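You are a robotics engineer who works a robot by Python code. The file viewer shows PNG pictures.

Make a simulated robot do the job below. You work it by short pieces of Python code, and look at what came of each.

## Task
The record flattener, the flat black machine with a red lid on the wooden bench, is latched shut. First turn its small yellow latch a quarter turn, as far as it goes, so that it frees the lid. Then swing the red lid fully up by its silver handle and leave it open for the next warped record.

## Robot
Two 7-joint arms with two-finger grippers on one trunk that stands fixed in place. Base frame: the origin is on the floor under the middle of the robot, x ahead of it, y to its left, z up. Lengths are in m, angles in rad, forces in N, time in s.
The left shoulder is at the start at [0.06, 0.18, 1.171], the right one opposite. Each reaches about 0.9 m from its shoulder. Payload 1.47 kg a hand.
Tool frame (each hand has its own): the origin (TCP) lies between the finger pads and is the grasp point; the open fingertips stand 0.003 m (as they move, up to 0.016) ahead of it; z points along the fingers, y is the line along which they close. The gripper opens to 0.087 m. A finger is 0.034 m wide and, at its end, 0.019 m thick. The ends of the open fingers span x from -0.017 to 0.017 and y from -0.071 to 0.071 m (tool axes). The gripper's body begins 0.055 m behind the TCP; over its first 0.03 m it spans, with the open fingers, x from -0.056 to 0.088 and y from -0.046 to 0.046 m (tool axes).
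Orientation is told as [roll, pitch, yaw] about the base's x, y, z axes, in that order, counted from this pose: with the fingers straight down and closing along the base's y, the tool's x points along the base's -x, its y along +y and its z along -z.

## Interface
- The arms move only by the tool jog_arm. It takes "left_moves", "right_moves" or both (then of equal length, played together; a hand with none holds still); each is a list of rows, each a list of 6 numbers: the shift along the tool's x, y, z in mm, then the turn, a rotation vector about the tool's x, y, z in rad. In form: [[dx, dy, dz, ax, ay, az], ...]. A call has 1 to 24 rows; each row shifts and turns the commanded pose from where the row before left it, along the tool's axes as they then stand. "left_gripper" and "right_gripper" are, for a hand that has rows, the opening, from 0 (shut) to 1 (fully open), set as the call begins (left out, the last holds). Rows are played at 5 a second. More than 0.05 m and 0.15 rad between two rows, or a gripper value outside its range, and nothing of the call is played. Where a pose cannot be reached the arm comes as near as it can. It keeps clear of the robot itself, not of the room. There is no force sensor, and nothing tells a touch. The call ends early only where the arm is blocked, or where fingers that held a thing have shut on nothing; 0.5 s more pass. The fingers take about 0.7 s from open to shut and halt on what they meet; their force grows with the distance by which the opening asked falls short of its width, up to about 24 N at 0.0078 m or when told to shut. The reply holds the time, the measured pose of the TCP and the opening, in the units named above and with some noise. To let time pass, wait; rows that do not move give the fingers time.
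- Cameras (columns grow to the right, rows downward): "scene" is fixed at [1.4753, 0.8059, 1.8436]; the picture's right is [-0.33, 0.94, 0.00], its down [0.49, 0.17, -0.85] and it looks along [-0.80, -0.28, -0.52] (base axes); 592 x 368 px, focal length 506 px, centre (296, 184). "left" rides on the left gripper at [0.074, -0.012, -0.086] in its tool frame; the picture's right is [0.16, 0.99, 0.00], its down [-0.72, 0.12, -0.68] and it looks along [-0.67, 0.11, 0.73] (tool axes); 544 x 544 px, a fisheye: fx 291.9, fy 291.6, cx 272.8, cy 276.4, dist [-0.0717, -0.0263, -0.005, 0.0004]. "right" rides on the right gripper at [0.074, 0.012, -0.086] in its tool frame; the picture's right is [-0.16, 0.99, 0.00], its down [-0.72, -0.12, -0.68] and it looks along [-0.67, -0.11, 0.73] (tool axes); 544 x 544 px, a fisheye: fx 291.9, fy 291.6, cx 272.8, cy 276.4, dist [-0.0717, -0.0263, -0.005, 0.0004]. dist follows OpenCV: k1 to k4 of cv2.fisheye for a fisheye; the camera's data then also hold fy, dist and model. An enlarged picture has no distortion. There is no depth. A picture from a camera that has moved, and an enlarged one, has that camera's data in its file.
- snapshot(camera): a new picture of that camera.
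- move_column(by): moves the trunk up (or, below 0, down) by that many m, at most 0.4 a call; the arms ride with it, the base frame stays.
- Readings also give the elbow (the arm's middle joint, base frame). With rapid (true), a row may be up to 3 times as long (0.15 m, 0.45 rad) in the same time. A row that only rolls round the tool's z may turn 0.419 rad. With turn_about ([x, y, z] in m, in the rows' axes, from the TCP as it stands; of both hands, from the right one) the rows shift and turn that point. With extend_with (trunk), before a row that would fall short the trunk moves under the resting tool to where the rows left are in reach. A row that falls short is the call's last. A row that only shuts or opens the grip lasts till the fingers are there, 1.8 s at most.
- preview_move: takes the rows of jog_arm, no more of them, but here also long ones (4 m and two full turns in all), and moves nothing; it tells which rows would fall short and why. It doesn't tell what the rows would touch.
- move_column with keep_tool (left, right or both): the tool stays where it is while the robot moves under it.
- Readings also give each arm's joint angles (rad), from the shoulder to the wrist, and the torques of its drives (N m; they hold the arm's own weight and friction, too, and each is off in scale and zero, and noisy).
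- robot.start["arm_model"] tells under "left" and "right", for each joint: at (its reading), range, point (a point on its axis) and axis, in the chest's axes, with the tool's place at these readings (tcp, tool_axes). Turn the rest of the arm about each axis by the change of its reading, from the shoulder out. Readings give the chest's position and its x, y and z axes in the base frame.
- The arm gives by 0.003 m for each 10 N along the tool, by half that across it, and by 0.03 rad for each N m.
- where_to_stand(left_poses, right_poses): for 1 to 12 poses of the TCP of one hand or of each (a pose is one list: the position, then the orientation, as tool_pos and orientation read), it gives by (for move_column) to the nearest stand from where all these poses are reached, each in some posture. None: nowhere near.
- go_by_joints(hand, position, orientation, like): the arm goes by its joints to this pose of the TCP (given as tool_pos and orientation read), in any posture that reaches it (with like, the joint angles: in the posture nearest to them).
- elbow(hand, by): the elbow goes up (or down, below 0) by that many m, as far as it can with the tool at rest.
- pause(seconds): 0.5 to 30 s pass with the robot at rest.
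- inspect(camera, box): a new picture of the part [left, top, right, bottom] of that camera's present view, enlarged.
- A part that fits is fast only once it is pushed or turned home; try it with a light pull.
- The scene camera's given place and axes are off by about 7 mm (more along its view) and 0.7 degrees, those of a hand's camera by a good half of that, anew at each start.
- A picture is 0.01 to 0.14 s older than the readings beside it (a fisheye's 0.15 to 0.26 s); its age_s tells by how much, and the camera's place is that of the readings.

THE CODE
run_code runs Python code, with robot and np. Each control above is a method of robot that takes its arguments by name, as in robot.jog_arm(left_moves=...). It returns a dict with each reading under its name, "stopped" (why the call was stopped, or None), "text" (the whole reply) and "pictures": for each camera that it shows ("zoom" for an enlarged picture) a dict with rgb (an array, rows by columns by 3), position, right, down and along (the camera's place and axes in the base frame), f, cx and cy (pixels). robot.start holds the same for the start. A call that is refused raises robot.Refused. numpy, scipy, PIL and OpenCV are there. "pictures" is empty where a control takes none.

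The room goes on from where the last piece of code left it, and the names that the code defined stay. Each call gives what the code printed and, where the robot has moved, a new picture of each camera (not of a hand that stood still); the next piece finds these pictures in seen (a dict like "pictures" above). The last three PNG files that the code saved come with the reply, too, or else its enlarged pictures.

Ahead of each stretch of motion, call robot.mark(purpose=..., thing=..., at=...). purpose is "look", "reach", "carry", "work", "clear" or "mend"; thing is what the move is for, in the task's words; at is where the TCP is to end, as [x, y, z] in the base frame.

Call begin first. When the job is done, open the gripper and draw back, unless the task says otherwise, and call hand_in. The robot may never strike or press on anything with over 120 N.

Request:
begin()

```text
The code runs in /workdir/runs/start0.
time_s: 0.0
left_tool_pos: [0.2999, 0.3557, 1.437]
left_orientation: [0.001, -0.001, -0.001]
left_width: 0.0868
left_joint angles: [0.44, -0.316, 0.257, 1.583, -0.271, 1.787, -0.264]
left_joint torques: [-0.83, -5.66, 2.7, -7.63, -0.01, 0.11, -0.01]
left_elbow: [-0.0044, 0.262, 1.5204]
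right_tool_pos: [0.3855, 0.0761, 1.4175]
right_orientation: [-0.001, 0.001, 0.0]
right_width: 0.087
right_joint angles: [-0.702, 0.391, 0.253, 1.297, -0.3, 1.749, 0.941]
right_joint torques: [-3.78, -10.28, 2.13, -7.28, -0.01, -0.08, -0.01]
right_elbow: [0.1835, -0.1789, 1.515]
trunk travel left (down, up): [-0.171, 0.059]
chest position: [0.0304, -0.0004, 1.1705]
chest axes: [[1.0, 0.0, 0.0], [0.0, 1.0, 0.0], [0.0, 0.0, 1.0]]
at 0 s; pictures: scene, right, left
```

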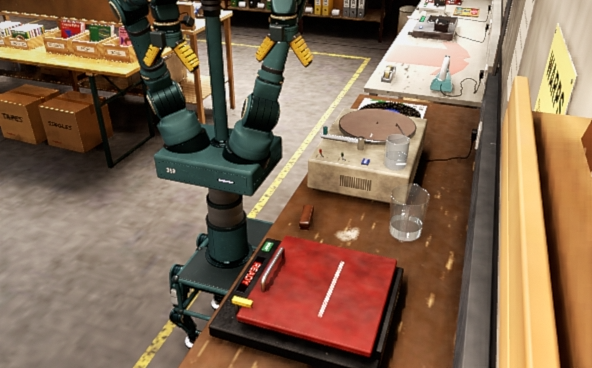

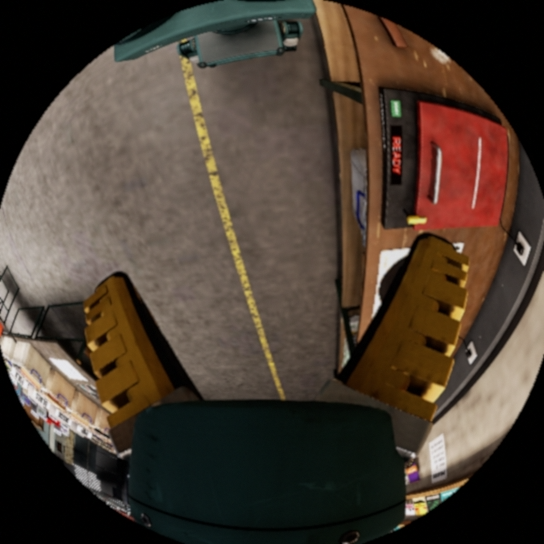

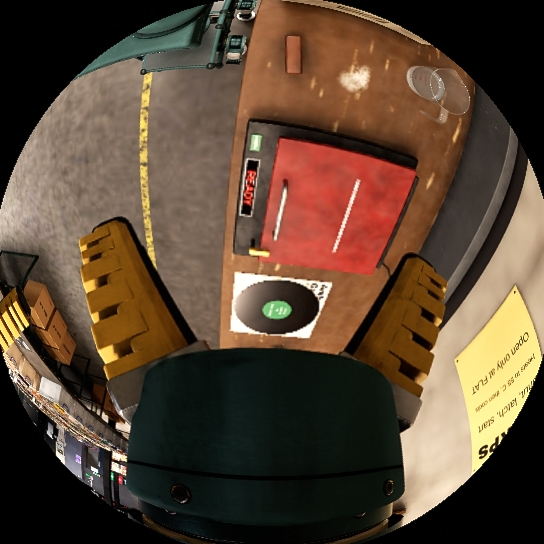

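```python
import json
s=robot.start
print(s.keys())
print(s['arm_model'])
for k,v in s['pictures'].items():
    print(k,{a:b for a,b in v.items() if a!='rgb'})
r=robot.inspect(camera='scene',box=[195,220,415,368])
r2=robot.inspect(camera='left',box=[220,110,430,290])
r3=robot.inspect(camera='right',box=[370,70,520,240])
```

```text
dict_keys(['stopped', 'text', 'time_s', 'left_tool_pos', 'left_orientation', 'left_width', 'left_joint angles', 'left_joint torques', 'left_elbow', 'right_tool_pos', 'right_orientation', 'right_width', 'right_joint angles', 'right_joint torques', 'right_elbow', 'trunk travel left (down, up)', 'chest position', 'chest axes', 'pictures', 'arm_model'])
{'left': {'at': [0.44017, -0.31625, 0.25569, 1.58301, -0.27105, 1.78792, -0.26285], 'range': [[-2.25147, 2.25147], [-1.46608, 2.05949], [-2.56563, 2.56563], [0.03491, 2.56563], [-2.86234, 2.86234], [-2.00713, 2.00713], [-3.00197, 3.00197]], 'point': [[0.03, 0.1229, -0.1556], [0.03, 0.1797, 0.0], [-0.0007, 0.2017, 0.1025], [-0.0372, 0.2626, 0.35], [0.0541, 0.2976, 0.4085], [0.2696, 0.3556, 0.4577], [0.2696, 0.3556, 0.3877]], 'axis': [[0.0, 0.3429, 0.9394], [-0.426, 0.8499, -0.3102], [0.2814, -0.2014, -0.9382], [-0.1947, 0.9454, -0.2614], [-0.943, -0.2537, -0.2153], [-0.2599, 0.9657, 0.0001], [0.0, 0.0, 1.0]], 'slides': [False, False, False, False, False, False, False], 'tcp': [0.2695, 0.3556, 0.2653], 'tool_axes': [[-1.0, 0.0, 0.0], [0.0, 1.0, 0.0001], [0.0, 0.0, -1.0]]}, 'right': {'at': [-0.70197, 0.39095, 0.25342, 1.2973, -0.30055, 1.74934, 0.94003], 'range': [[-2.25147, 2.25147], [-1.46608, 2.05949], [-2.56563, 2.56563], [0.03491, 2.56563], [-2.86234, 2.86234], [-2.00713, 2.00713], [-3.00197, 3.00197]], 'point': [[0.03, -0.1229, -0.1556], [0.03, -0.1797, 0.0], [0.0618, -0.1891, 0.1041], [0.1555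, -0.1791, 0.3438], [0.2231, -0.1054, 0.3981], [0.3559, 0.0761, 0.4388], [0.3558, 0.0761, 0.3688]], 'axis': [[0.0, 0.3429, -0.9394], [-0.6457, 0.7173, 0.2618], [0.2909, -0.0859, 0.9529], [-0.8021, 0.5211, 0.2919], [0.5808, 0.7944, 0.1778], [-0.8073, 0.5901, 0.0006], [-0.0003, 0.0005, -1.0]], 'slides': [False, False, False, False, False, False, False], 'tcp': [0.3558, 0.0762, 0.2464], 'tool_axes': [[-1.0, 0.0004, 0.0003], [0.0004, 1.0, 0.0005], [-0.0003, 0.0005, -1.0]]}}
scene {'position': array([1.4753, 0.8059, 1.8436]), 'right': array([-0.3303,  0.9439,  0.    ]), 'down': array([ 0.4942,  0.1729, -0.852 ]), 'along': array([-0.8042, -0.2814, -0.5236]), 'f': 505.5, 'cx': 296.0, 'cy': 184.0, 'age_s': 0.104}
right {'position': array([0.3133, 0.0873, 1.5038]), 'right': array([1.576e-01, 9.875e-01, 9.000e-04]), 'down': array([ 0.7241, -0.1161,  0.6798]), 'along': array([ 0.6715, -0.1066, -0.7334]), 'f': 291.9, 'cx': 272.8, 'cy': 276.4, 'fy': 291.6, 'dist': array([-0.0717, -0.0263, -0.005 ,  0.0004]), 'model': 'fisheye', 'age_s': 0.187}
left {'position': array([0.2272, 0.3434, 1.5235]), 'right': array([-1.565e-01,  9.876e-01, -2.000e-04]), 'down': array([0.7244, 0.115 , 0.6797]), 'along': array([ 0.6713,  0.1062, -0.7334]), 'f': 291.9, 'cx': 272.8, 'cy': 276.4, 'fy': 291.6, 'dist': array([-0.0717, -0.0263, -0.005 ,  0.0004]), 'model': 'fisheye', 'age_s': 0.178}
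at 0 s; pictures: 002_zoom.png, 003_zoom.png, 004_zoom.png
```

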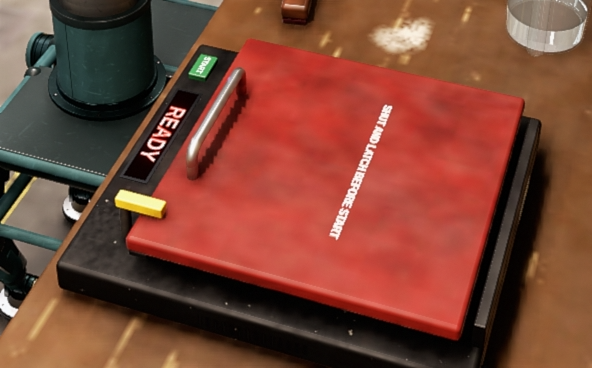

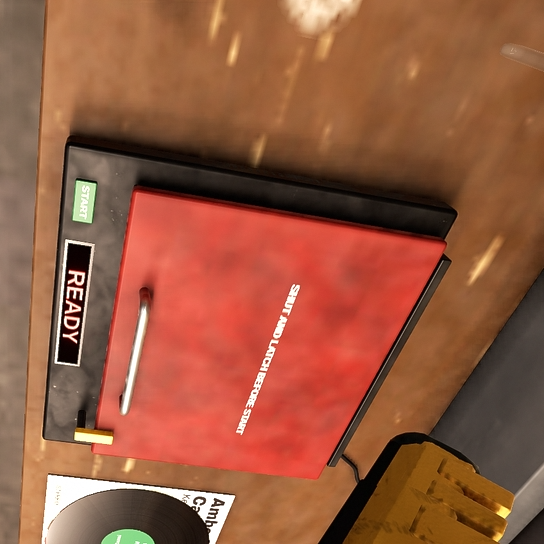

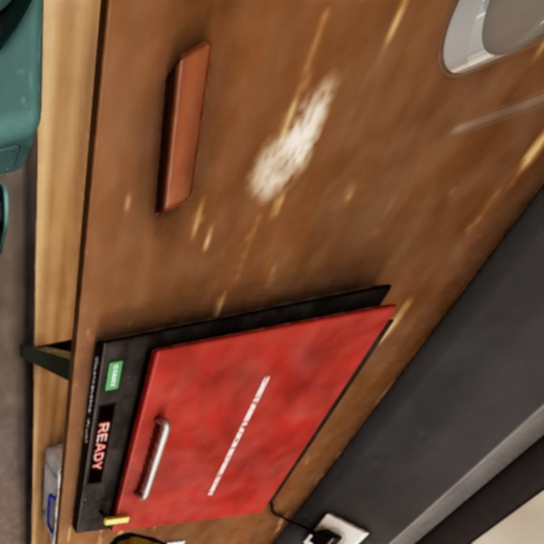

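```python
from PIL import Image
import cv2
Z={}
Z['s0']=r['pictures']['zoom'];Z['l0']=r2['pictures']['zoom'];Z['r0']=r3['pictures']['zoom']
for k,v in Z.items():
    print(k,{a:b for a,b in v.items() if a!='rgb'}, v['rgb'].shape)
Z['s1']=robot.inspect(camera='scene',box=[215,270,295,320])['pictures']['zoom']
Z['l1']=robot.inspect(camera='left',box=[235,215,300,280])['pictures']['zoom']
Z['r1']=robot.inspect(camera='right',box=[392,185,452,245])['pictures']['zoom']
for k,v in Z.items():
    print(k,{a:b for a,b in v.items() if a!='rgb'}, v['rgb'].shape)
```

```text
s0 {'position': array([1.4753, 0.8059, 1.8436]), 'right': array([-0.3303,  0.9439,  0.    ]), 'down': array([ 0.4942,  0.1729, -0.852 ]), 'along': array([-0.8042, -0.2814, -0.5236]), 'f': 1257.0, 'cx': 273.6, 'cy': -89.5, 'age_s': 0.104} (368, 592, 3)
l0 {'position': array([0.2272, 0.3434, 1.5235]), 'right': array([-1.565e-01,  9.876e-01, -2.000e-04]), 'down': array([0.7244, 0.115 , 0.6797]), 'along': array([ 0.6713,  0.1062, -0.7334]), 'f': 555.3, 'cx': 119.2, 'cy': 481.9, 'age_s': 0.178} (544, 544, 3)
r0 {'position': array([0.3133, 0.0873, 1.5038]), 'right': array([1.576e-01, 9.875e-01, 9.000e-04]), 'down': array([ 0.7241, -0.1161,  0.6798]), 'along': array([ 0.6715, -0.1066, -0.7334]), 'f': 270.3, 'cx': -35.7, 'cy': 579.4, 'age_s': 0.187} (544, 544, 3)
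s0 {'position': array([1.4753, 0.8059, 1.8436]), 'right': array([-0.3303,  0.9439,  0.    ]), 'down': array([ 0.4942,  0.1729, -0.852 ]), 'along': array([-0.8042, -0.2814, -0.5236]), 'f': 1257.0, 'cx': 273.6, 'cy': -89.5, 'age_s': 0.104} (368, 592, 3)
l0 {'position': array([0.2272, 0.3434, 1.5235]), 'right': array([-1.565e-01,  9.876e-01, -2.000e-04]), 'down': array([0.7244, 0.115 , 0.6797]), 'along': array([ 0.6713,  0.1062, -0.7334]), 'f': 555.3, 'cx': 119.2, 'cy': 481.9, 'age_s': 0.178} (544, 544, 3)
r0 {'position': array([0.3133, 0.0873, 1.5038]), 'right': array([1.576e-01, 9.875e-01, 9.000e-04]), 'down': array([ 0.7241, -0.1161,  0.6798]), 'along': array([ 0.6715, -0.1066, -0.7334]), 'f': 270.3, 'cx': -35.7, 'cy': 579.4, 'age_s': 0.187} (544, 544, 3)
s1 {'position': array([1.4753, 0.8059, 1.8436]), 'right': array([-0.3303,  0.9439,  0.    ]), 'down': array([ 0.4942,  0.1729, -0.852 ]), 'along': array([-0.8042, -0.2814, -0.5236]), 'f': 3720.7, 'cx': 597.8, 'cy': -633.0, 'age_s': 0.104} (368, 592, 3)
l1 {'position': array([0.2272, 0.3434, 1.5235]), 'right': array([-1.565e-01,  9.876e-01, -2.000e-04]), 'down': array([0.7244, 0.115 , 0.6797]), 'along': array([ 0.6713,  0.1062, -0.7334]), 'f': 2029.4, 'cx': 310.3, 'cy': 478.1, 'age_s': 0.178} (544, 544, 3)
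r1 {'position': array([0.3133, 0.0873, 1.5038]), 'right': array([1.576e-01, 9.875e-01, 9.000e-04]), 'down': array([ 0.7241, -0.1161,  0.6798]), 'along': array([ 0.6715, -0.1066, -0.7334]), 'f': 1588.7, 'cx': -701.7, 'cy': 682.5, 'age_s': 0.187} (544, 544, 3)
at 0 s; pictures: 005_zoom.png, 006_zoom.png, 007_zoom.png
```

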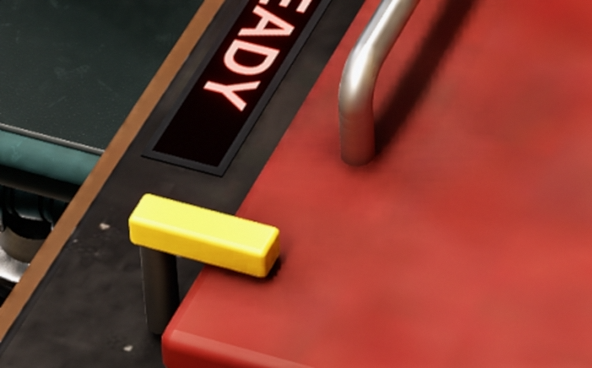

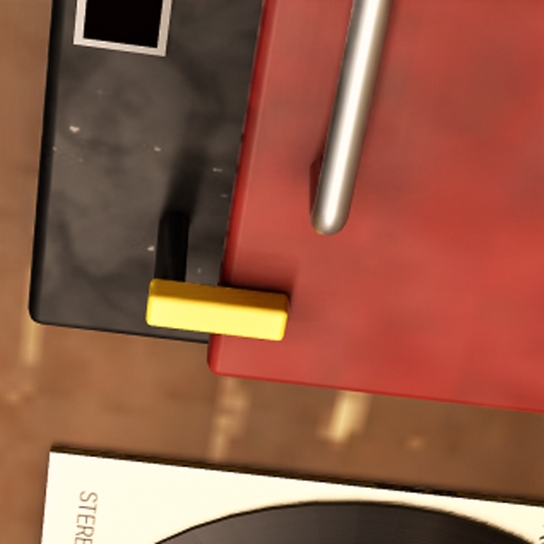

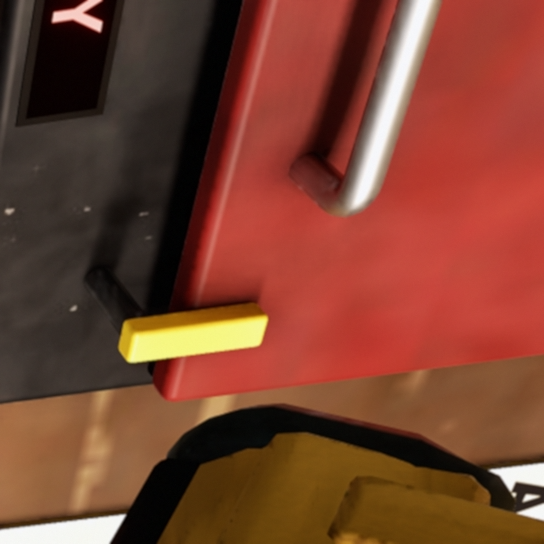

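```python
np.set_printoptions(precision=4,suppress=True)
def ray(P,u,v):
    if P.get('model')=='fisheye':
        K=np.array([[P['f'],0,P['cx']],[0,P['fy'],P['cy']],[0,0,1.]])
        x,y=cv2.fisheye.undistortPoints(np.array([[[u,v]]],float),K,np.array(P['dist'],float))[0,0]
    else:
        x=(u-P['cx'])/P['f'];y=(v-P['cy'])/P['f']
    d=np.array(P['right'])*x+np.array(P['down'])*y+np.array(P['along'])
    return np.array(P['position'],float),d/np.linalg.norm(d)
def tri(obs):
    A=np.zeros((3,3));b=np.zeros(3);R=[]
    for P,u,v in obs:
        o,d=ray(P,u,v);M=np.eye(3)-np.outer(d,d);A+=M;b+=M@o;R.append((o,M))
    p=np.linalg.solve(A,b)
    return p,np.array([np.linalg.norm(M@(p-o)) for o,M in R])
def onz(P,u,v,z):
    o,d=ray(P,u,v);return o+d*(z-o[2])/d[2]
def proj(P,p):
    q=np.array(p)-P['position'];x,y,z=q@P['right'],q@P['down'],q@P['along']
    if P.get('model')=='fisheye':
        r=np.hypot(x,y);th=np.arctan2(r,z);k=P['dist'];td=th*(1+k[0]*th**2+k[1]*th**4+k[2]*th**6+k[3]*th**8)
        return np.array([P['cx']+P['f']*td*x/r,P['cy']+P['fy']*td*y/r])
    return np.array([P['cx']+P['f']*x/z,P['cy']+P['f']*y/z])
pts={
'latch--':[('s1',146,194),('l1',148,297),('r1',135,333)],
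'latch-+':[('s1',279,228),('l1',287,310),('r1',268,317)],
'latch++':[('s1',266,256),('l1',284,340),('r1',262,346)],
'latch+-':[('s1',129,221),('l1',146,324),('r1',128,363)],
'lid+-':[('s1',163,336),('l1',209,372),('r1',165,399)],
'postbase':[('s1',163,328),('l1',175,218),('r1',97,279)],
'handlefoot+':[('s1',357,157),('r1',306,170)],
'lid--':[('s0',248,39),('l0',134,189),('r0',154,350)],
'lid-+':[('s0',523,99),('l0',446,243),('r0',395,306)],
'lid++':[('s0',461,333),('l0',319,479)],
'base--':[('s0',201,45),('l0',67,145),('r0',103,343)],
'base+-':[('s0',57,263),('l0',44,439),('r0',80,531)],
'base-+':[('s0',541,120),('l0',457,213),('r0',391,286)],
}
for k,v in pts.items():
    p,e=tri([(Z[a],b,c) for a,b,c in v]);print(k,p,e)
    if len(v)==3:
        print('    hands only',tri([(Z[a],b,c) for a,b,c in v[1:]]))
```

```text
latch-- [0.6699 0.3582 0.9627] [0.0066 0.0051 0.0077]
    hands only (array([0.6753, 0.3565, 0.9575]), array([0.0054, 0.0054]))
latch-+ [0.6699 0.4068 0.9624] [0.0061 0.006  0.0085]
    hands only (array([0.6762, 0.4062, 0.9556]), array([0.0065, 0.0065]))
latch++ [0.683  0.4077 0.9625] [0.0062 0.0058 0.0083]
    hands only (array([0.6894, 0.4071, 0.9558]), array([0.0062, 0.0062]))
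latch+- [0.6829 0.3583 0.9624] [0.0064 0.0054 0.0082]
    hands only (array([0.6896, 0.3571, 0.9557]), array([0.0059, 0.0059]))
lid+- [0.7133 0.3838 0.948 ] [0.0064 0.0051 0.0081]
    hands only (array([0.7207, 0.3831, 0.9404]), array([0.0057, 0.0057]))
postbase [0.6761 0.3646 0.9084] [0.0058 0.0063 0.009 ]
    hands only (array([0.6836, 0.3642, 0.8993]), array([0.0069, 0.0069]))
handlefoot+ [0.6221 0.415  0.9527] [0.0057 0.0057]
lid-- [0.3801 0.384  0.9438] [0.0069 0.0029 0.006 ]
    hands only (array([0.3832, 0.3828, 0.9366]), array([0.0028, 0.0028]))
lid-+ [0.3824 0.7088 0.9453] [0.0043 0.0062 0.0057]
    hands only (array([0.3825, 0.7034, 0.9486]), array([0.0054, 0.0054]))
lid++ [0.7104 0.7113 0.9402] [0.0029 0.0029]
base-- [0.362  0.3162 0.9055] [0.0066 0.0037 0.0056]
    hands only (array([0.3642, 0.3137, 0.9018]), array([0.0033, 0.0033]))
base+- [0.73   0.3187 0.9099] [0.0027 0.0059 0.0056]
    hands only (array([0.7246, 0.3161, 0.9178]), array([0.0053, 0.0053]))
base-+ [0.3625 0.7292 0.9044] [0.0049 0.0064 0.0056]
    hands only (array([0.3626, 0.7219, 0.9098]), array([0.0053, 0.0053]))
at 0 s; pictures: none, as the robot has not moved
```

```python
Z['s2']=robot.inspect(camera='scene',box=[350,0,592,368])['pictures']['zoom']
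Z['l2']=robot.inspect(camera='left',box=[400,230,544,490])['pictures']['zoom']
Z['r2']=robot.inspect(camera='right',box=[380,200,544,520])['pictures']['zoom']
```

```text
at 0 s; pictures: 008_zoom.png, 009_zoom.png, 010_zoom.png
```

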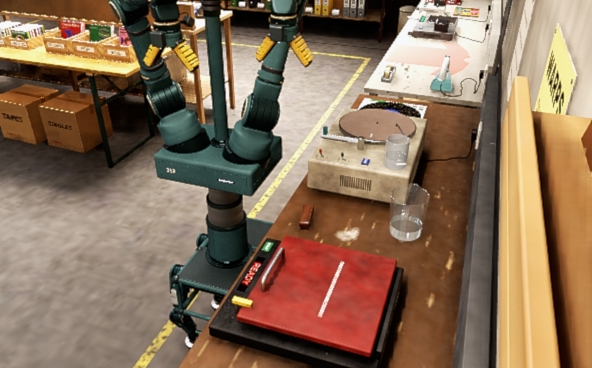

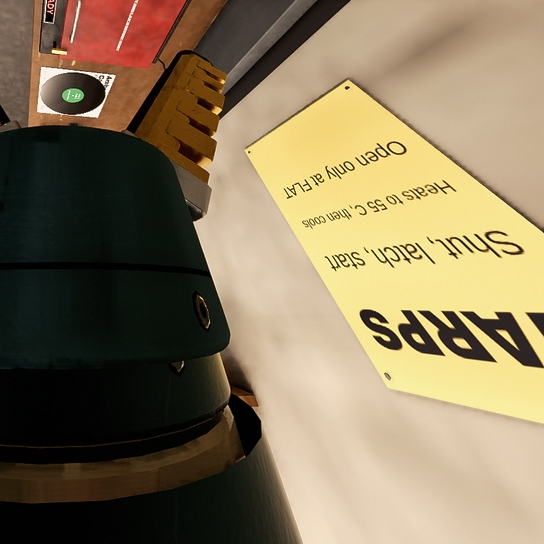

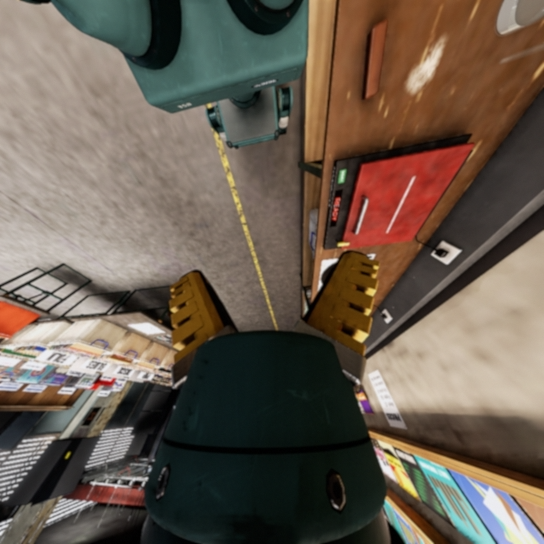

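```python
for k in ['scene','left','right']:
    im=Image.fromarray(s['pictures'][k]['rgb']);im.resize((im.width*2,im.height*2),Image.LANCZOS).save(f'big_{k}.png')
```

```text
at 0 s; pictures: big_scene.png, big_left.png, big_right.png
```

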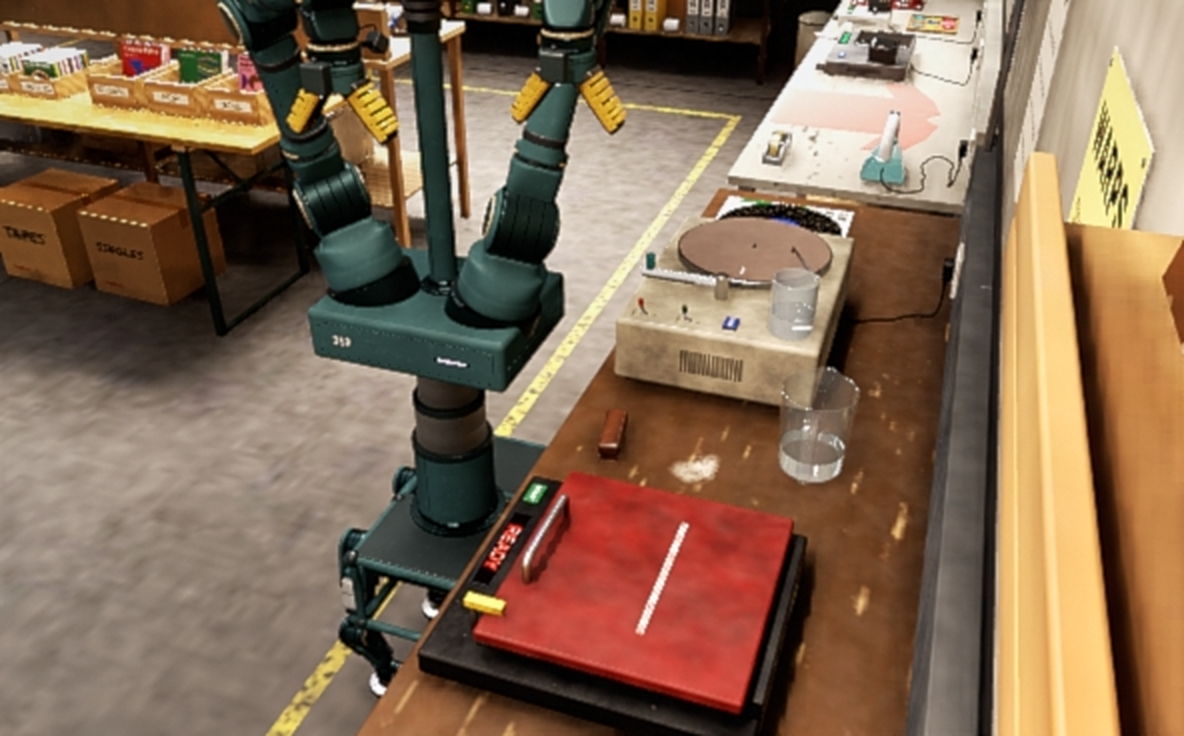

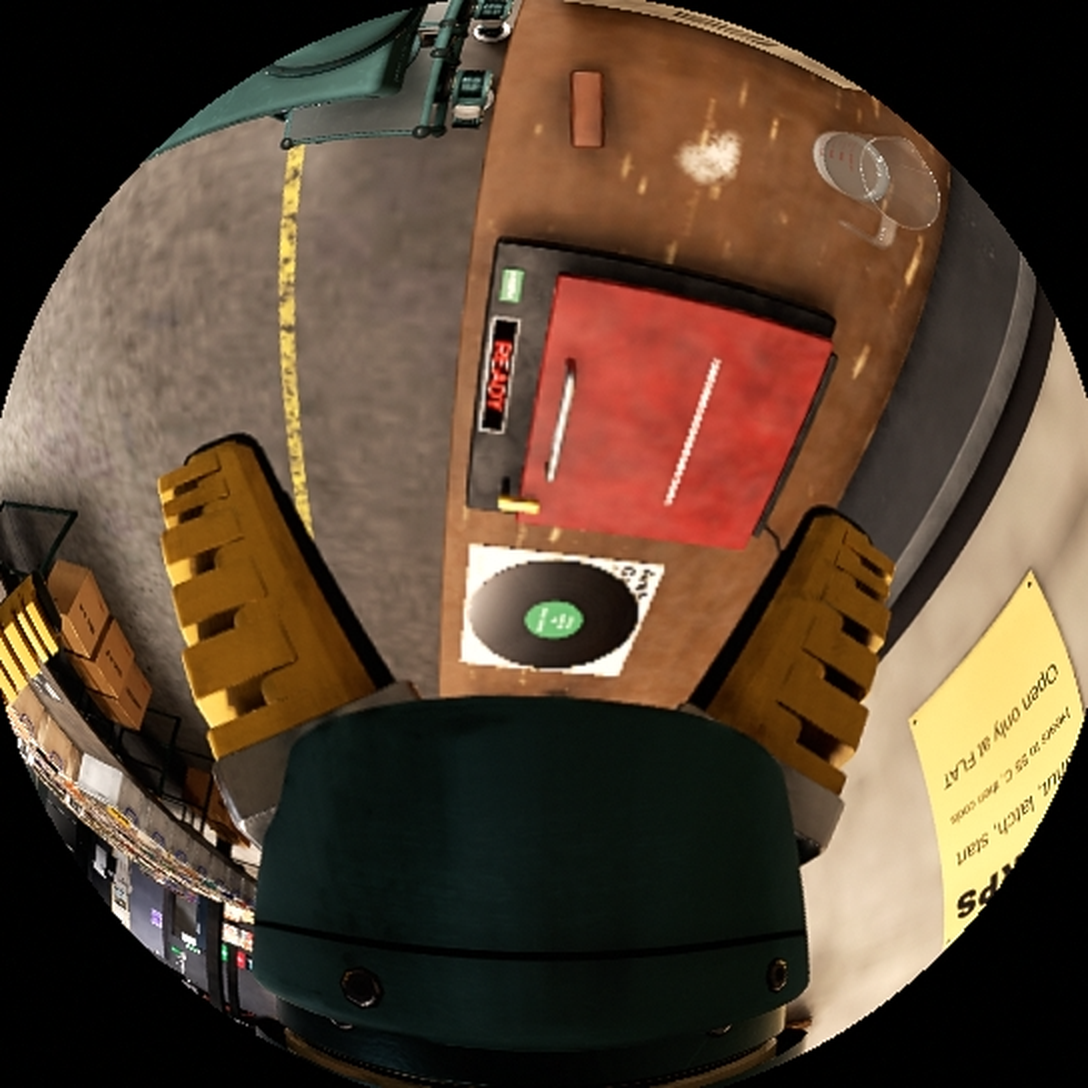

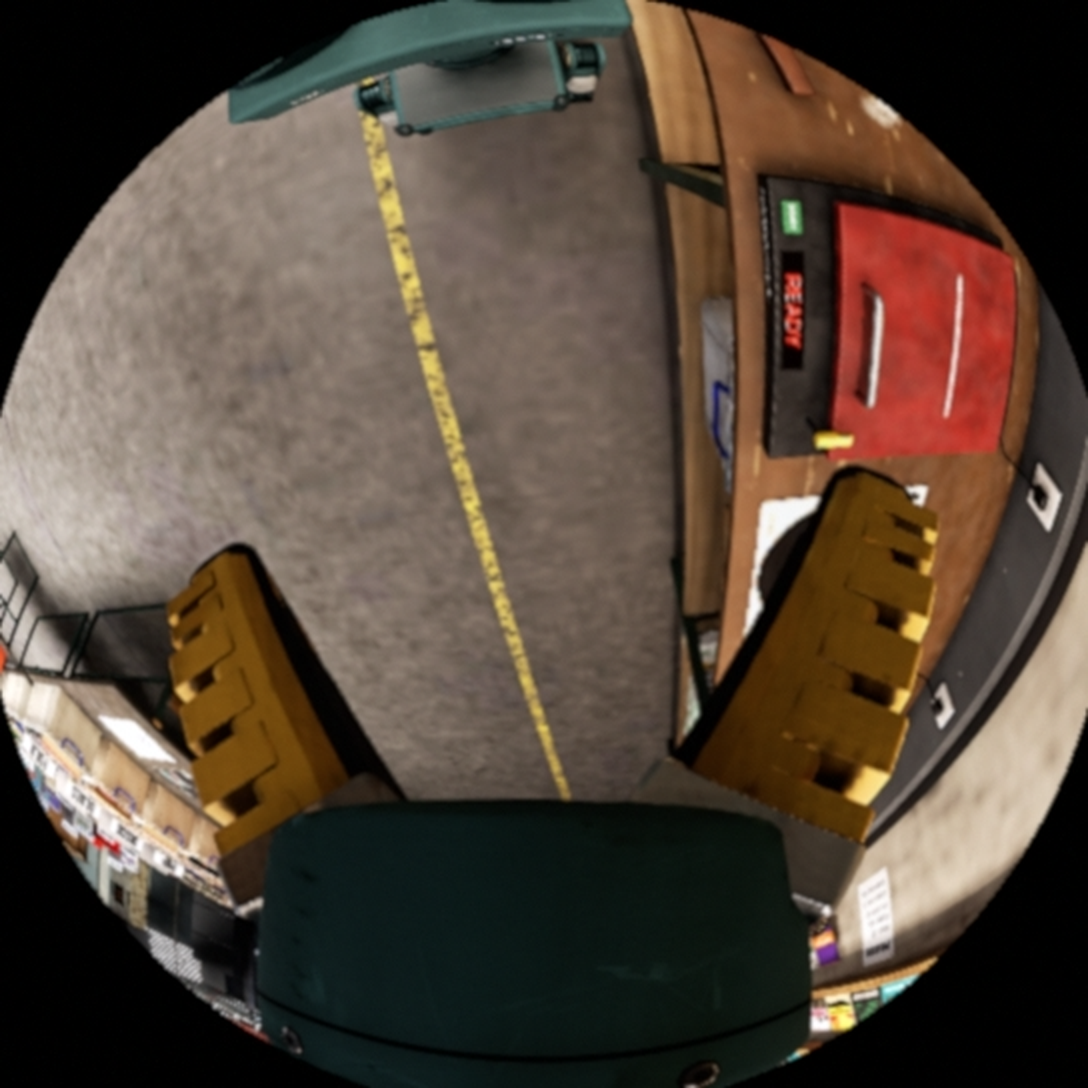

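```python
S=s['pictures']['scene'];L=s['pictures']['left'];Rr=s['pictures']['right']
print('stain',tri([(S,347.5,234),(L,355,78),(Rr,440,55)]))
for z in [0.86,0.87]:
    print(onz(S,453.5,366,z),onz(S,480,115,z),onz(L,475,90,z),onz(L,420,252,z))
    print('front',onz(S,180,367,z),onz(L,220,345,z))
# poster
for (u,v) in [(1115/2,47/2),(1153/2,150/2)]:
    o,d=ray(S,u,v)
    print([o+d*(y-o[1])/d[1] for y in (0.92,0.95,1.0)])
for (u,v) in [(349,78),(245,149),(387,388)]:
    o,d=ray(Z['l2'],u,v)
    print([o+d*(y-o[1])/d[1] for y in (0.92,0.95,1.0)])
print('poster top +x',tri([(S,1153/2,150/2),(Z['l2'],387,388)]))
# shelf
for (u,v) in [(1030/2,153/2),(1055/2,153/2),(1066/2,223/2)]:
    o,d=ray(S,u,v)
    print([o+d*(y-o[1])/d[1] for y in (0.82,0.84,0.86,0.9)])
Z['s3']=robot.inspect(camera='scene',box=[235,238,320,295])['pictures']['zoom']
Z['l3']=robot.inspect(camera='left',box=[245,170,320,245])['pictures']['zoom']
Z['r3']=robot.inspect(camera='right',box=[400,135,475,210])['pictures']['zoom']
```

```text
stain (array([0.2089, 0.5304, 0.8626]), array([0.0065, 0.0066, 0.0086]))
[0.6115 0.8947 0.86  ] [-0.92    0.8991  0.86  ] [0.0358 0.8908 0.86  ] [0.6549 0.8895 0.86  ]
front [0.8257 0.2912 0.86  ] [1.2533 0.2836 0.86  ]
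[0.6203 0.8938 0.87  ] [-0.8957  0.8981  0.87  ] [0.0387 0.8825 0.87  ] [0.6484 0.8812 0.87  ]
front [0.8323 0.2964 0.87  ] [1.2378 0.2845 0.87  ]
[array([0.6255, 0.92  , 1.6536]), array([0.4021, 0.95  , 1.6037]), array([0.0297, 1.    , 1.5204])]
[array([0.8666, 0.92  , 1.6545]), array([0.7066, 0.95  , 1.6048]), array([0.4399, 1.    , 1.5219])]
[array([0.44  , 0.92  , 1.2232]), array([0.4511, 0.95  , 1.2076]), array([0.4695, 1.    , 1.1815])]
[array([0.7273, 0.92  , 1.2205]), array([0.7533, 0.95  , 1.2047]), array([0.7966, 1.    , 1.1785])]
[array([0.7357, 0.92  , 1.6071]), array([0.7621, 0.95  , 1.6115]), array([0.8062, 1.    , 1.6187])]
poster top +x (array([0.7526, 0.9411, 1.6144]), array([0.0045, 0.0045]))
[array([1.3118, 0.82  , 1.7904]), array([1.0799, 0.84  , 1.715 ]), array([0.848 , 0.86  , 1.6395]), array([0.3842, 0.9   , 1.4886])]
[array([1.3442, 0.82  , 1.8013]), array([1.1583, 0.84  , 1.7413]), array([0.9724, 0.86  , 1.6812]), array([0.6007, 0.9   , 1.5612])]
[array([1.3688, 0.82  , 1.8021]), array([1.2177, 0.84  , 1.7432]), array([1.0666, 0.86  , 1.6843]), array([0.7645, 0.9   , 1.5666])]
at 0 s; pictures: 011_zoom.png, 012_zoom.png, 013_zoom.png
```

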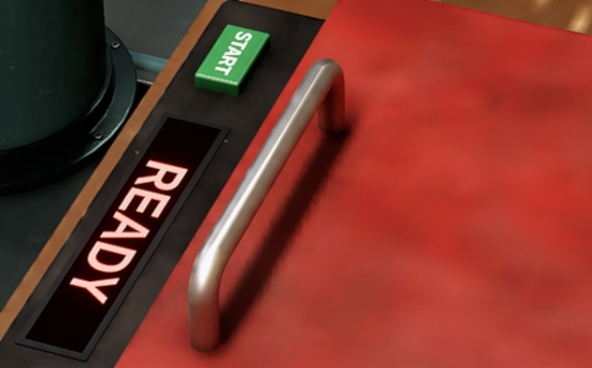

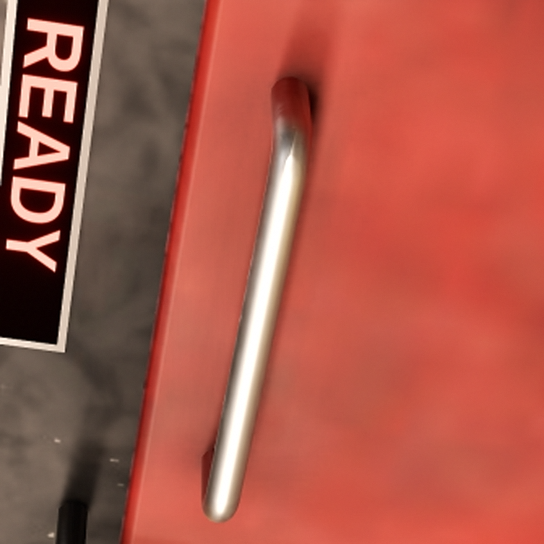

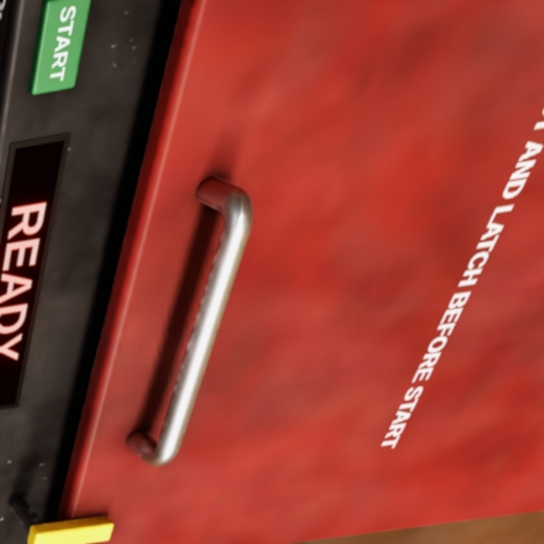

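```python
from scipy.spatial.transform import Rotation as Rot
from scipy.optimize import least_squares
R0=np.diag([-1.,1,-1])
def ori2R(o): return Rot.from_euler('xyz',o).as_matrix()@R0
def R2ori(R): return Rot.from_matrix(R@R0.T).as_euler('xyz')
Z['S']=S;Z['L']=L;Z['R']=Rr
pts['hf+']=[('s1',357,157),('r1',306,170),('s3',205,343),('r3',138,441)]
pts.pop('handlefoot+')
pts['hf-']=[('s3',332,125),('l3',290,92),('r3',209,190)]
pts['start+-']=[('s3',194,76),('r3',32,95),('l0',73,220)]
pts['start++']=[('s3',239,85),('r3',75,87),('l0',92,222)]
pts['disp++']=[('s1',222,176),('l1',164,56),('r1',103,114)]
pts['disp+-']=[('s1',141,156),('l1',73,45),('r1',15,126)]
pts['stain']=[('S',347.5,234),('L',355,78),('R',440,55)]
def adj(P,c):
    Q=dict(P);Rm=Rot.from_rotvec(c[3:]).as_matrix()
    Q['position']=P['position']+c[:3]
    for a in('right','down','along'):Q[a]=Rm@P[a]
    return Q
names=[k for k in pts if not k.startswith('base')]
ci={'s':0,'l':1,'r':2}
def res(x):
    c=x[:18].reshape(3,6);X=x[18:].reshape(-1,3);out=[]
    for i,k in enumerate(names):
        for a,u,v in pts[k]:
            P=adj(Z[a],c[ci[a[0].lower()]]);o,d=ray(P,u,v);w=X[i]-o
            out+=list(np.cross(d,w)/0.001)
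    out+=list(c[0,:3]/0.005)+list(c[0,3:]/0.007)
    for j in(1,2):out+=list(c[j,:3]/0.0025)+list(c[j,3:]/0.005)
    return np.array(out)
x0=np.r_[np.zeros(18),np.concatenate([tri([(Z[a],b,c) for a,b,c in pts[k]])[0] for k in names])]
sol=least_squares(res,x0,loss='soft_l1')
print(sol.x[:18].reshape(3,6),sol.cost)
for k,p in zip(names,sol.x[18:].reshape(-1,3)):print(k,p)
C=sol.x[:18].reshape(3,6)
# bar axis: rays through the bar's centre line, projected on the yz plane
A=[];b=[]
for a,u,v in [('s3',264,170),('s3',230,228),('l3',258,325),('l3',240,420),('r3',203,335),('r3',186,395)]:
    o,d=ray(adj(Z[a],C[ci[a[0]]]),u,v);n=np.array([-d[2],d[1]]);n/=np.linalg.norm(n);A.append(n);b.append(n@o[1:])
print('bar yz',np.linalg.lstsq(np.array(A),np.array(b),rcond=None)[:2])
print(robot.where_to_stand(left_poses=[[0.676,0.375,0.966,0,0,1.571],[0.686,0.365,0.966,0,0,0],[0.666,0.365,0.966,0,0,3.14],[0.547,0.415,0.98,0,0,0],[0.547,0.84,1.21,-0.2,0,0]])['text'])
```

```text
[[ 0.0009 -0.003   0.0017 -0.0014 -0.0011  0.0039]
 [-0.0004 -0.0005  0.0009  0.0003 -0.0032 -0.0017]
 [ 0.0002  0.0013 -0.0014 -0.0029  0.0114  0.0036]] 14.583811814933437
latch-- [0.6681 0.3548 0.9616]
latch-+ [0.6677 0.4033 0.9614]
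latch++ [0.6808 0.4043 0.9614]
latch+- [0.6811 0.355  0.9612]
lid+- [0.7113 0.3805 0.9466]
postbase [0.6743 0.3612 0.9072]
lid-- [0.3782 0.3802 0.9445]
lid-+ [0.3798 0.7033 0.9462]
lid++ [0.7126 0.7067 0.9432]
hf+ [0.6167 0.4097 0.9496]
hf- [0.4768 0.4098 0.9495]
start+- [0.4269 0.3246 0.9147]
start++ [0.4261 0.3455 0.9149]
disp++ [0.6031 0.3504 0.9093]
disp+- [0.6034 0.3186 0.9089]
stain [0.2072 0.5254 0.8645]
bar yz (array([0.4095, 0.9847]), array([0.]))
by: None
at 0 s; pictures: scene
```

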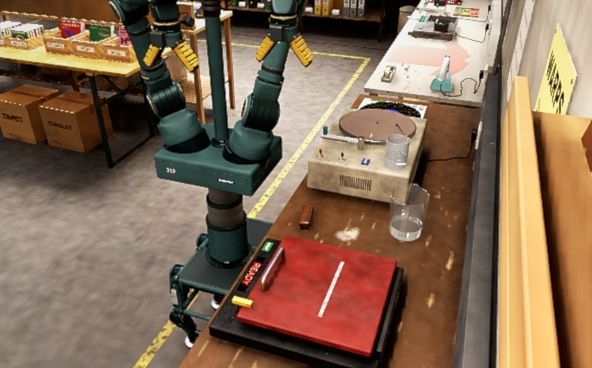

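```python
AM=s['arm_model']['left']
q0=np.array(AM['at']);rng=np.array(AM['range']);PT=np.array(AM['point']);AX=np.array(AM['axis']);AX/=np.linalg.norm(AX,axis=1)[:,None]
TC=np.array(AM['tcp']);TA=np.array(AM['tool_axes']).T
chest0=np.array(s['chest position'])
def rod(a,t):
    K=np.array([[0,-a[2],a[1]],[a[2],0,-a[0]],[-a[1],a[0],0]]);return np.eye(3)+np.sin(t)*K+(1-np.cos(t))*K@K
def fk(q,ch=chest0,full=False):
    R=np.eye(3);t=np.array(ch,float);P=[];A=[]
    for i in range(7):
        P.append(R@PT[i]+t);A.append(R@AX[i])
        Ri=rod(AX[i],q[i]-q0[i]);t=t+R@(PT[i]-Ri@PT[i]);R=R@Ri
    if full:return R@TC+t,R@TA,np.array(P),np.array(A)
    return R@TC+t,R@TA
def jac(q,ch=chest0):
    p,R,P,A=fk(q,ch,True);return np.vstack([np.cross(A,p-P).T,A.T])
def ik(p,R,qi,ch=chest0,n=80):
    q=np.array(qi,float)
    for _ in range(n):
        pp,RR,P,A=fk(q,ch,True);J=np.vstack([np.cross(A,pp-P).T,0.3*A.T])
        e=np.r_[p-pp,0.3*Rot.from_matrix(R@RR.T).as_rotvec()]
        if np.linalg.norm(e)<1e-5:break
        dq=J.T@np.linalg.solve(J@J.T+1e-4*np.eye(6),e);m=np.abs(dq).max()
        if m>0.2:dq*=0.2/m
        q=np.clip(q+dq,rng[:,0]+0.02,rng[:,1]-0.02)
    return q,np.linalg.norm(e)
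for q4 in [0.035,0.2,0.3,0.4,0.5,0.7,1.0]:
    q=q0.copy();q[3]=q4;p,R,P,A=fk(q,full=True);print(q4,np.linalg.norm(P[5]-P[1]))
for pose in [[0.675,0.372,0.966,0,0,1.571],[0.686,0.365,0.966,0,0,0],[0.666,0.365,0.966,0,0,3.1],[0.675,0.372,0.966,0,0,-1.571],[0.547,0.415,0.98,0,0,0]]:
    q,e=ik(np.array(pose[:3]),ori2R(pose[3:]),q0);print(pose,q,e,fk(q,full=True)[2][3])
    print(robot.where_to_stand(left_poses=[pose])['text'])
```

```text
0.035 0.7012902543722971
0.2 0.7040835195676354
0.3 0.7034489305396682
0.4 0.7010588214657314
0.5 0.6969191944992331
0.7 0.6834373428764687
1.0 0.6504943133038713
[0.675, 0.372, 0.966, 0, 0, 1.571] [ 0.3649  0.9893  0.1499  1.0453 -0.5307  1.0702  1.5323] 1.63834803180607e-06 [0.3656 0.341  1.2913]
by: 0.0
[0.686, 0.365, 0.966, 0, 0, 0] [ 0.3763  1.0286  0.2171  0.9828 -0.589   1.1148 -0.013 ] 4.879506020747375e-06 [0.3709 0.34   1.2784]
by: 0.0
[0.666, 0.365, 0.966, 0, 0, 3.1] [ 0.2495  0.9536 -0.0729  1.1182 -0.3306  0.9941  2.982 ] 2.455360151375167e-05 [0.3683 0.3174 1.3119]
by: 0.0
[0.675, 0.372, 0.966, 0, 0, -1.571] [ 0.4113  0.9972  0.2483  1.0456 -0.6211  1.0936 -1.5684] 7.901466618601256e-07 [0.3624 0.3508 1.2857]
by: 0.0
[0.547, 0.415, 0.98, 0, 0, 0] [ 0.5053  0.6548  0.1134  1.6052 -0.5467  0.8135 -0.0535] 8.509658907366585e-08 [0.2823 0.3812 1.38  ]
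by: 0.0
at 0 s; pictures: scene
```

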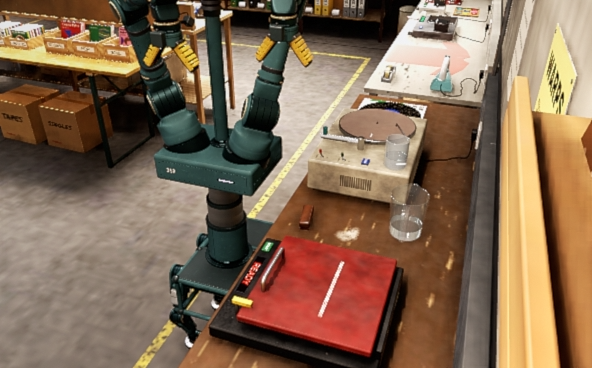

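```python
from scipy.spatial.transform import Slerp
cur={'p':np.array([0.2999,0.3556,1.4365]),'R':ori2R([0,0,0])}
def rows_from(poses,p=None,R=None):
    p=cur['p'] if p is None else p;R=cur['R'] if R is None else R
    rows=[]
    for pp,RR in poses:
        rows.append([float(a) for a in np.r_[R.T@(pp-p)*1000,Rot.from_matrix(R.T@RR).as_rotvec()]]);p,R=pp,RR
    return rows
def ease(n,a=0.25):
    t=(np.arange(n)+0.5)/n;v=np.minimum(1,np.minimum(t,1-t)/a);return np.cumsum(v)/v.sum()
def line(p1,R1,n,p0=None,R0_=None,a=0.25):
    p0=cur['p'] if p0 is None else p0;Ra=cur['R'] if R0_ is None else R0_
    sl=Slerp([0,1],Rot.from_matrix([Ra,R1]))
    return [(p0+(np.array(p1)-p0)*t,sl(min(t,1)).as_matrix()) for t in ease(n,a)]
LOG=[]
def show(r):
    print('t',r['time_s'],'stopped',r['stopped'],'pos',r['left_tool_pos'],'ori',r['left_orientation'],'w',r['left_width'])
    print(' q',r['left_joint angles'],'\n tau',r['left_joint torques'],'elbow',r['left_elbow'],'chest',r['chest position'])
    print(' cmd',cur['p'],R2ori(cur['R']))
def play(poses,grip=None,**kw):
    a=dict(left_moves=rows_from(poses),**kw)
    if grip is not None:a['left_gripper']=grip
    r=robot.jog_arm(**a);cur['p'],cur['R']=poses[-1];LOG.append(r);show(r);return r
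poses=line([0.6745,0.3735,1.045],ori2R([0,0,np.pi/2]),16)
print(robot.preview_move(left_moves=rows_from(poses))['text'])
robot.mark(purpose='reach',thing='yellow latch',at=[0.6745,0.3735,0.967])
r=play(poses,grip=0.5)
```

```text
every row is in reach
t 3.7 stopped None pos [0.6735, 0.3749, 1.0449] ori [0.004, 0.001, 1.575] w 0.0449
 q [0.325, 0.885, 0.147, 1.019, -0.487, 1.203, 1.508] 
 tau [-7.52, -23.96, 3.71, -7.17, -0.03, 0.02, -0.03] elbow [0.351, 0.3338, 1.33] chest [0.0304, -0.0003, 1.1702]
 cmd [0.6745 0.3735 1.045 ] [0.     0.     1.5708]
at 4 s; pictures: scene, left
```

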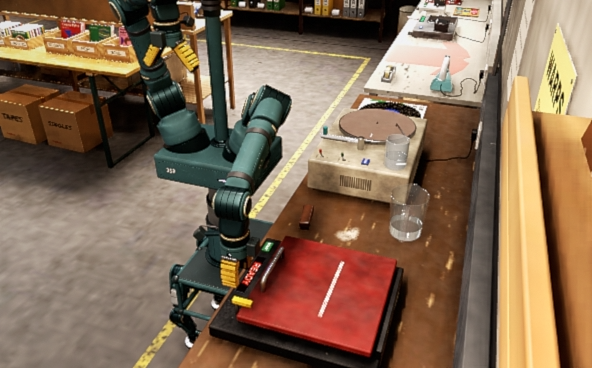

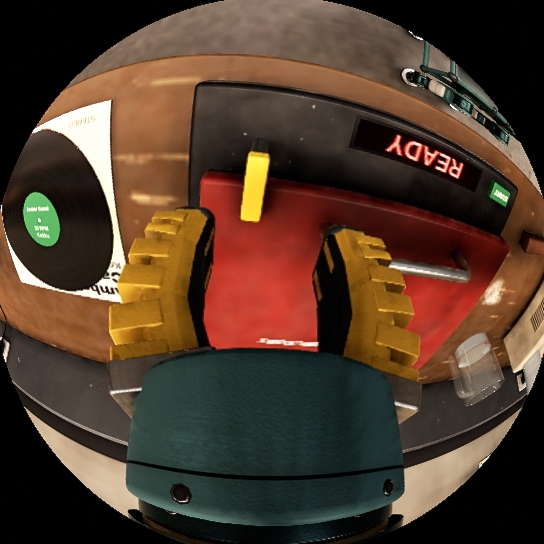

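```python
Z['L4']=seen['left']
Z['l4']=robot.inspect(camera='left',box=[190,115,310,235])['pictures']['zoom']
Z['l5']=robot.inspect(camera='left',box=[335,110,525,300])['pictures']['zoom']
Z['s4']=robot.inspect(camera='scene',box=[180,225,320,320])['pictures']['zoom']
for k in['l4','l5','s4']:
    print(k,Z[k]['f'])
    for n,p in zip(names,sol.x[18:].reshape(-1,3)):print('  ',n,proj(adj(Z[k],C[0]) if k[0]=='s' else Z[k],p))
```

```text
l4 1036.2
   latch-- [425.5821 217.7465]
   latch-+ [376.8245 482.9872]
   latch++ [307.148  477.8489]
   latch+- [343.4843 203.9433]
   lid+- [157.9096 296.4171]
   postbase [377.0828 152.2439]
   lid-- [1707.7577  535.7262]
   lid-+ [ 928.587  1166.8849]
   lid++ [ 135.8138 1108.4871]
   hf+ [615.0872 513.9541]
   hf- [1219.6099  599.4882]
   start+- [1645.0882  184.0509]
   start++ [1551.2842  289.5585]
   disp++ [740.0307 159.5331]
   disp+- [809.5196 -31.9001]
   stain [1497.3196  787.9676]
l5 239.0
   latch-- [ 43.5434 402.8518]
   latch-+ [ 32.2974 464.0297]
   latch++ [ 16.2265 462.8445]
   latch+- [ 24.6075 399.668 ]
   lid+- [-18.1954 420.9972]
   postbase [ 32.357  387.7436]
   lid-- [339.2778 476.1939]
   lid-+ [159.5617 621.771 ]
   lid++ [-23.2918 608.3015]
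   hf+ [ 87.2529 471.1722]
   hf- [226.6863 490.9007]
   start+- [324.823  395.0799]
   start++ [303.1871 419.4152]
   disp++ [116.0711 389.4248]
   disp+- [132.0988 345.2706]
   stain [290.7402 534.3735]
s4 1958.3
   latch-- [235.7636 276.3052]
   latch-+ [306.3211 294.5211]
   latch++ [299.2747 309.2311]
   latch+- [227.0829 290.7374]
   lid+- [244.9634 351.2999]
   postbase [246.1265 347.2194]
   lid-- [434.0846  41.7729]
   lid-+ [862.9843 134.2295]
   lid++ [766.1952 499.3957]
   hf+ [347.867  256.5452]
   hf- [424.3322 125.1067]
   start+- [342.2525  96.0219]
   start++ [368.5199 101.1221]
   disp++ [276.405  266.9257]
   disp+- [233.5613 256.5166]
   stain [673.4261  35.3863]
at 4 s; pictures: 025_zoom.png, 026_zoom.png, 027_zoom.png
```

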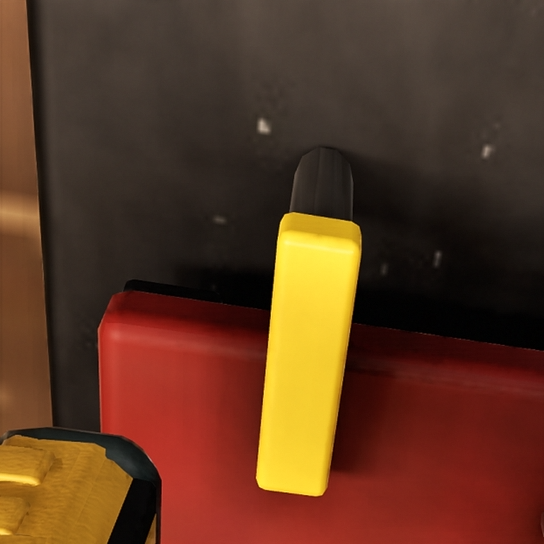

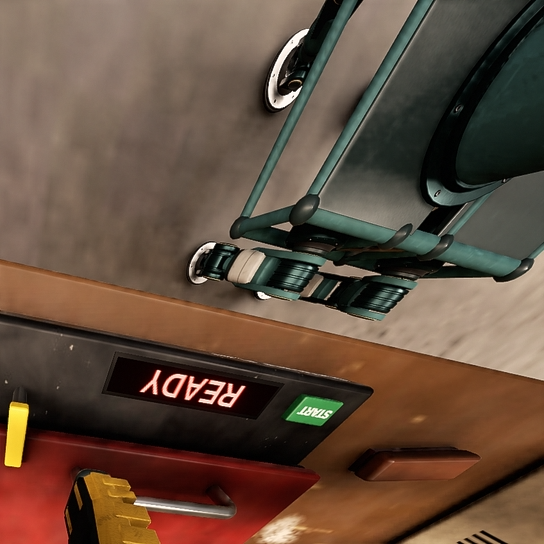

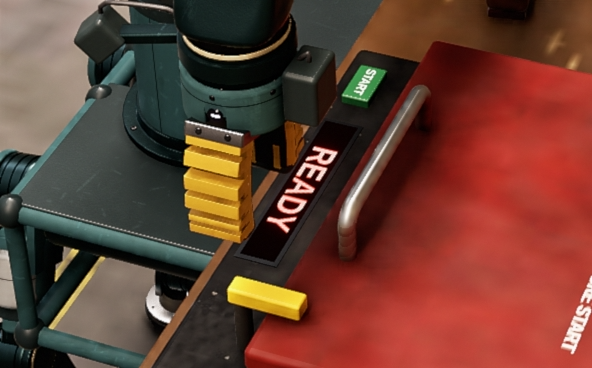

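```python
add={'latch--':('l4',361,238),'latch+-':('l4',279,231),'latch-+':('l4',325,496),'latch++':('l4',257,489),'lid+-':('l4',102,326),'postbase':('l4',323,175),
'lid--':('l5',319,480),'hf-':('l5',217,493),'start+-':('l5',305,396),'start++':('l5',285,420),'disp++':('l5',101,392),'disp+-':('l5',116,352)}
for k,v in add.items():pts[k].append(v)
print({a:b for a,b in Z['l4'].items() if a!='rgb'})
def adjc(P,c):
    B=np.array([P['right'],P['down'],P['along']]).T
    return adj(P,np.r_[B@c[:3],B@c[3:]])
def key(a): return (a[0].lower(),)+tuple(np.round(Z[a]['position'],2))
def bundle(names,verbose=True):
    keys=sorted({key(a) for k in names for a,_,_ in pts[k] if a[0].lower()!='s'});nk=len(keys)
    def cam(x,a):
        P=adjc(Z[a],x[:18].reshape(3,6)[ci[a[0].lower()]])
        if key(a) in keys:
            j=keys.index(key(a));P=adj(P,x[18+6*j:24+6*j])
        return P
    used={a for k in names for a,_,_ in pts[k]}
    def res(x):
        c=x[:18].reshape(3,6);e=x[18:18+6*nk].reshape(-1,6);X=x[18+6*nk:].reshape(-1,3);out=[]
        cams={a:cam(x,a) for a in used}
        for i,k in enumerate(names):
            for a,u,v in pts[k]:
                o,d=ray(cams[a],u,v);w=X[i]-o
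                out+=list(np.cross(d,w)/(0.0004+0.0007*np.linalg.norm(w)))
        out+=list(c[0,:3]/0.005)+list(c[0,3:]/0.008)
        for j in(1,2):out+=list(c[j,:3]/0.0025)+list(c[j,3:]/0.005)
        out+=list((e[:,:3]/0.0007).ravel())+list((e[:,3:]/0.002).ravel())
        return np.array(out)
    x0=np.r_[np.zeros(18+6*nk),np.concatenate([tri([(Z[a],b,c) for a,b,c in pts[k]])[0] for k in names])]
    so=least_squares(res,x0,loss='soft_l1',x_scale=0.003)
    X=dict(zip(names,so.x[18+6*nk:].reshape(-1,3)))
    cov=np.linalg.inv(so.jac.T@so.jac);sd=np.sqrt(np.diag(cov))[18+6*nk:].reshape(-1,3)
    if verbose:
        print(so.x[:18+6*nk].reshape(-1,6),so.cost)
        for i,k in enumerate(names):print(k,X[k],sd[i],[ (a,np.round(proj(cam(so.x,a),X[k])-[u,v],1).tolist()) for a,u,v in pts[k]])
    return X,(lambda a:cam(so.x,a)),so
X,cam,so=bundle(names)
```

```text
{'position': array([0.6862, 0.3015, 1.1317]), 'right': array([-0.9867, -0.1626,  0.005 ]), 'down': array([-0.1161,  0.7255,  0.6783]), 'along': array([-0.1139,  0.6687, -0.7348]), 'f': 1036.2, 'cx': 372.5, 'cy': 692.7, 'age_s': 0.196}
[[-0.0023 -0.0024 -0.0083 -0.0044 -0.0024 -0.0059]
 [ 0.0034 -0.0003 -0.0007 -0.0081  0.001   0.0028]
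 [ 0.0031 -0.0006  0.0015  0.0063  0.0025 -0.0043]
 [ 0.     -0.      0.     -0.0001 -0.0011  0.0004]
 [-0.0002 -0.0001  0.     -0.0003  0.0007 -0.0006]
 [ 0.0001  0.0001 -0.0001  0.      0.0007  0.0007]] 32.457049431333814
latch-- [0.6735 0.3606 0.9596] [0.002  0.0016 0.0029] [('s1', [-2.6, -1.0]), ('l1', [0.5, -1.1]), ('r1', [-1.4, 0.5]), ('l4', [-0.4, 1.5])]
latch-+ [0.6729 0.4096 0.9595] [0.002  0.0016 0.0029] [('s1', [-0.3, 0.2]), ('l1', [-0.7, 1.3]), ('r1', [-0.5, -2.1]), ('l4', [-0.4, 0.5])]
latch++ [0.6861 0.4104 0.9594] [0.002  0.0016 0.0029] [('s1', [-1.3, 0.3]), ('l1', [-0.9, -0.1]), ('r1', [-1.1, -1.4]), ('l4', [-0.7, 1.7])]
latch+- [0.6866 0.3613 0.9594] [0.0021 0.0016 0.003 ] [('s1', [-1.0, -0.3]), ('l1', [0.7, 0.6]), ('r1', [0.5, -0.5]), ('l4', [-0.0, -0.9])]
lid+- [0.7173 0.3876 0.9454] [0.0021 0.0017 0.0031] [('s1', [-0.1, 0.3]), ('l1', [1.6, 0.5]), ('r1', [2.5, 1.8]), ('l4', [1.2, -4.8])]
postbase [0.68   0.368  0.9051] [0.002  0.0017 0.0032] [('s1', [1.4, 0.8]), ('l1', [-0.5, 3.6]), ('r1', [0.9, -1.6]), ('l4', [0.2, -1.4])]
lid-- [0.3824 0.3874 0.9427] [0.0018 0.0018 0.003 ] [('s0', [0.8, -0.2]), ('l0', [0.5, -0.8]), ('r0', [2.4, 1.1]), ('l5', [1.9, -1.8])]
lid-+ [0.3825 0.7103 0.9454] [0.0021 0.0023 0.0037] [('s0', [0.4, -0.9]), ('l0', [0.5, -0.4]), ('r0', [-1.5, 1.1])]
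lid++ [0.7174 0.7145 0.9435] [0.0029 0.0021 0.0034] [('s0', [0.5, -0.1]), ('l0', [-0.2, 0.0])]
hf+ [0.6217 0.4162 0.9476] [0.002  0.0017 0.003 ] [('s1', [1.0, -0.9]), ('r1', [1.4, 2.1]), ('s3', [0.1, 0.6]), ('r3', [-1.6, -0.8])]
hf- [0.4792 0.415  0.9501] [0.0017 0.0016 0.0029] [('s3', [-0.2, -9.3]), ('l3', [-1.1, 1.1]), ('r3', [0.4, -1.8]), ('l5', [-0.7, -0.0])]
start+- [0.431  0.3301 0.91  ] [0.0018 0.0018 0.003 ] [('s3', [0.8, 2.0]), ('r3', [-1.3, 1.5]), ('l0', [-0.9, -0.6]), ('l5', [-0.3, 0.8])]
start++ [0.4302 0.3512 0.9104] [0.0017 0.0017 0.003 ] [('s3', [-0.3, 1.4]), ('r3', [-2.5, 0.6]), ('l0', [0.0, 0.0]), ('l5', [0.0, 0.5])]
disp++ [0.609  0.3564 0.9056] [0.002  0.0016 0.0031] [('s1', [-1.9, 3.2]), ('l1', [-0.3, -0.8]), ('r1', [-2.2, 1.7]), ('l5', [0.2, 0.6])]
disp+- [0.6085 0.3251 0.9064] [0.002  0.0017 0.0031] [('s1', [-0.2, -0.5]), ('l1', [1.2, -2.0]), ('r1', [2.3, 1.4]), ('l5', [0.1, -0.7])]
stain [0.2096 0.5322 0.8605] [0.0023 0.0023 0.0041] [('S', [0.0, 0.3]), ('L', [-0.3, 0.3]), ('R', [0.0, -0.4])]
at 4 s; pictures: none, as the robot has not moved
```

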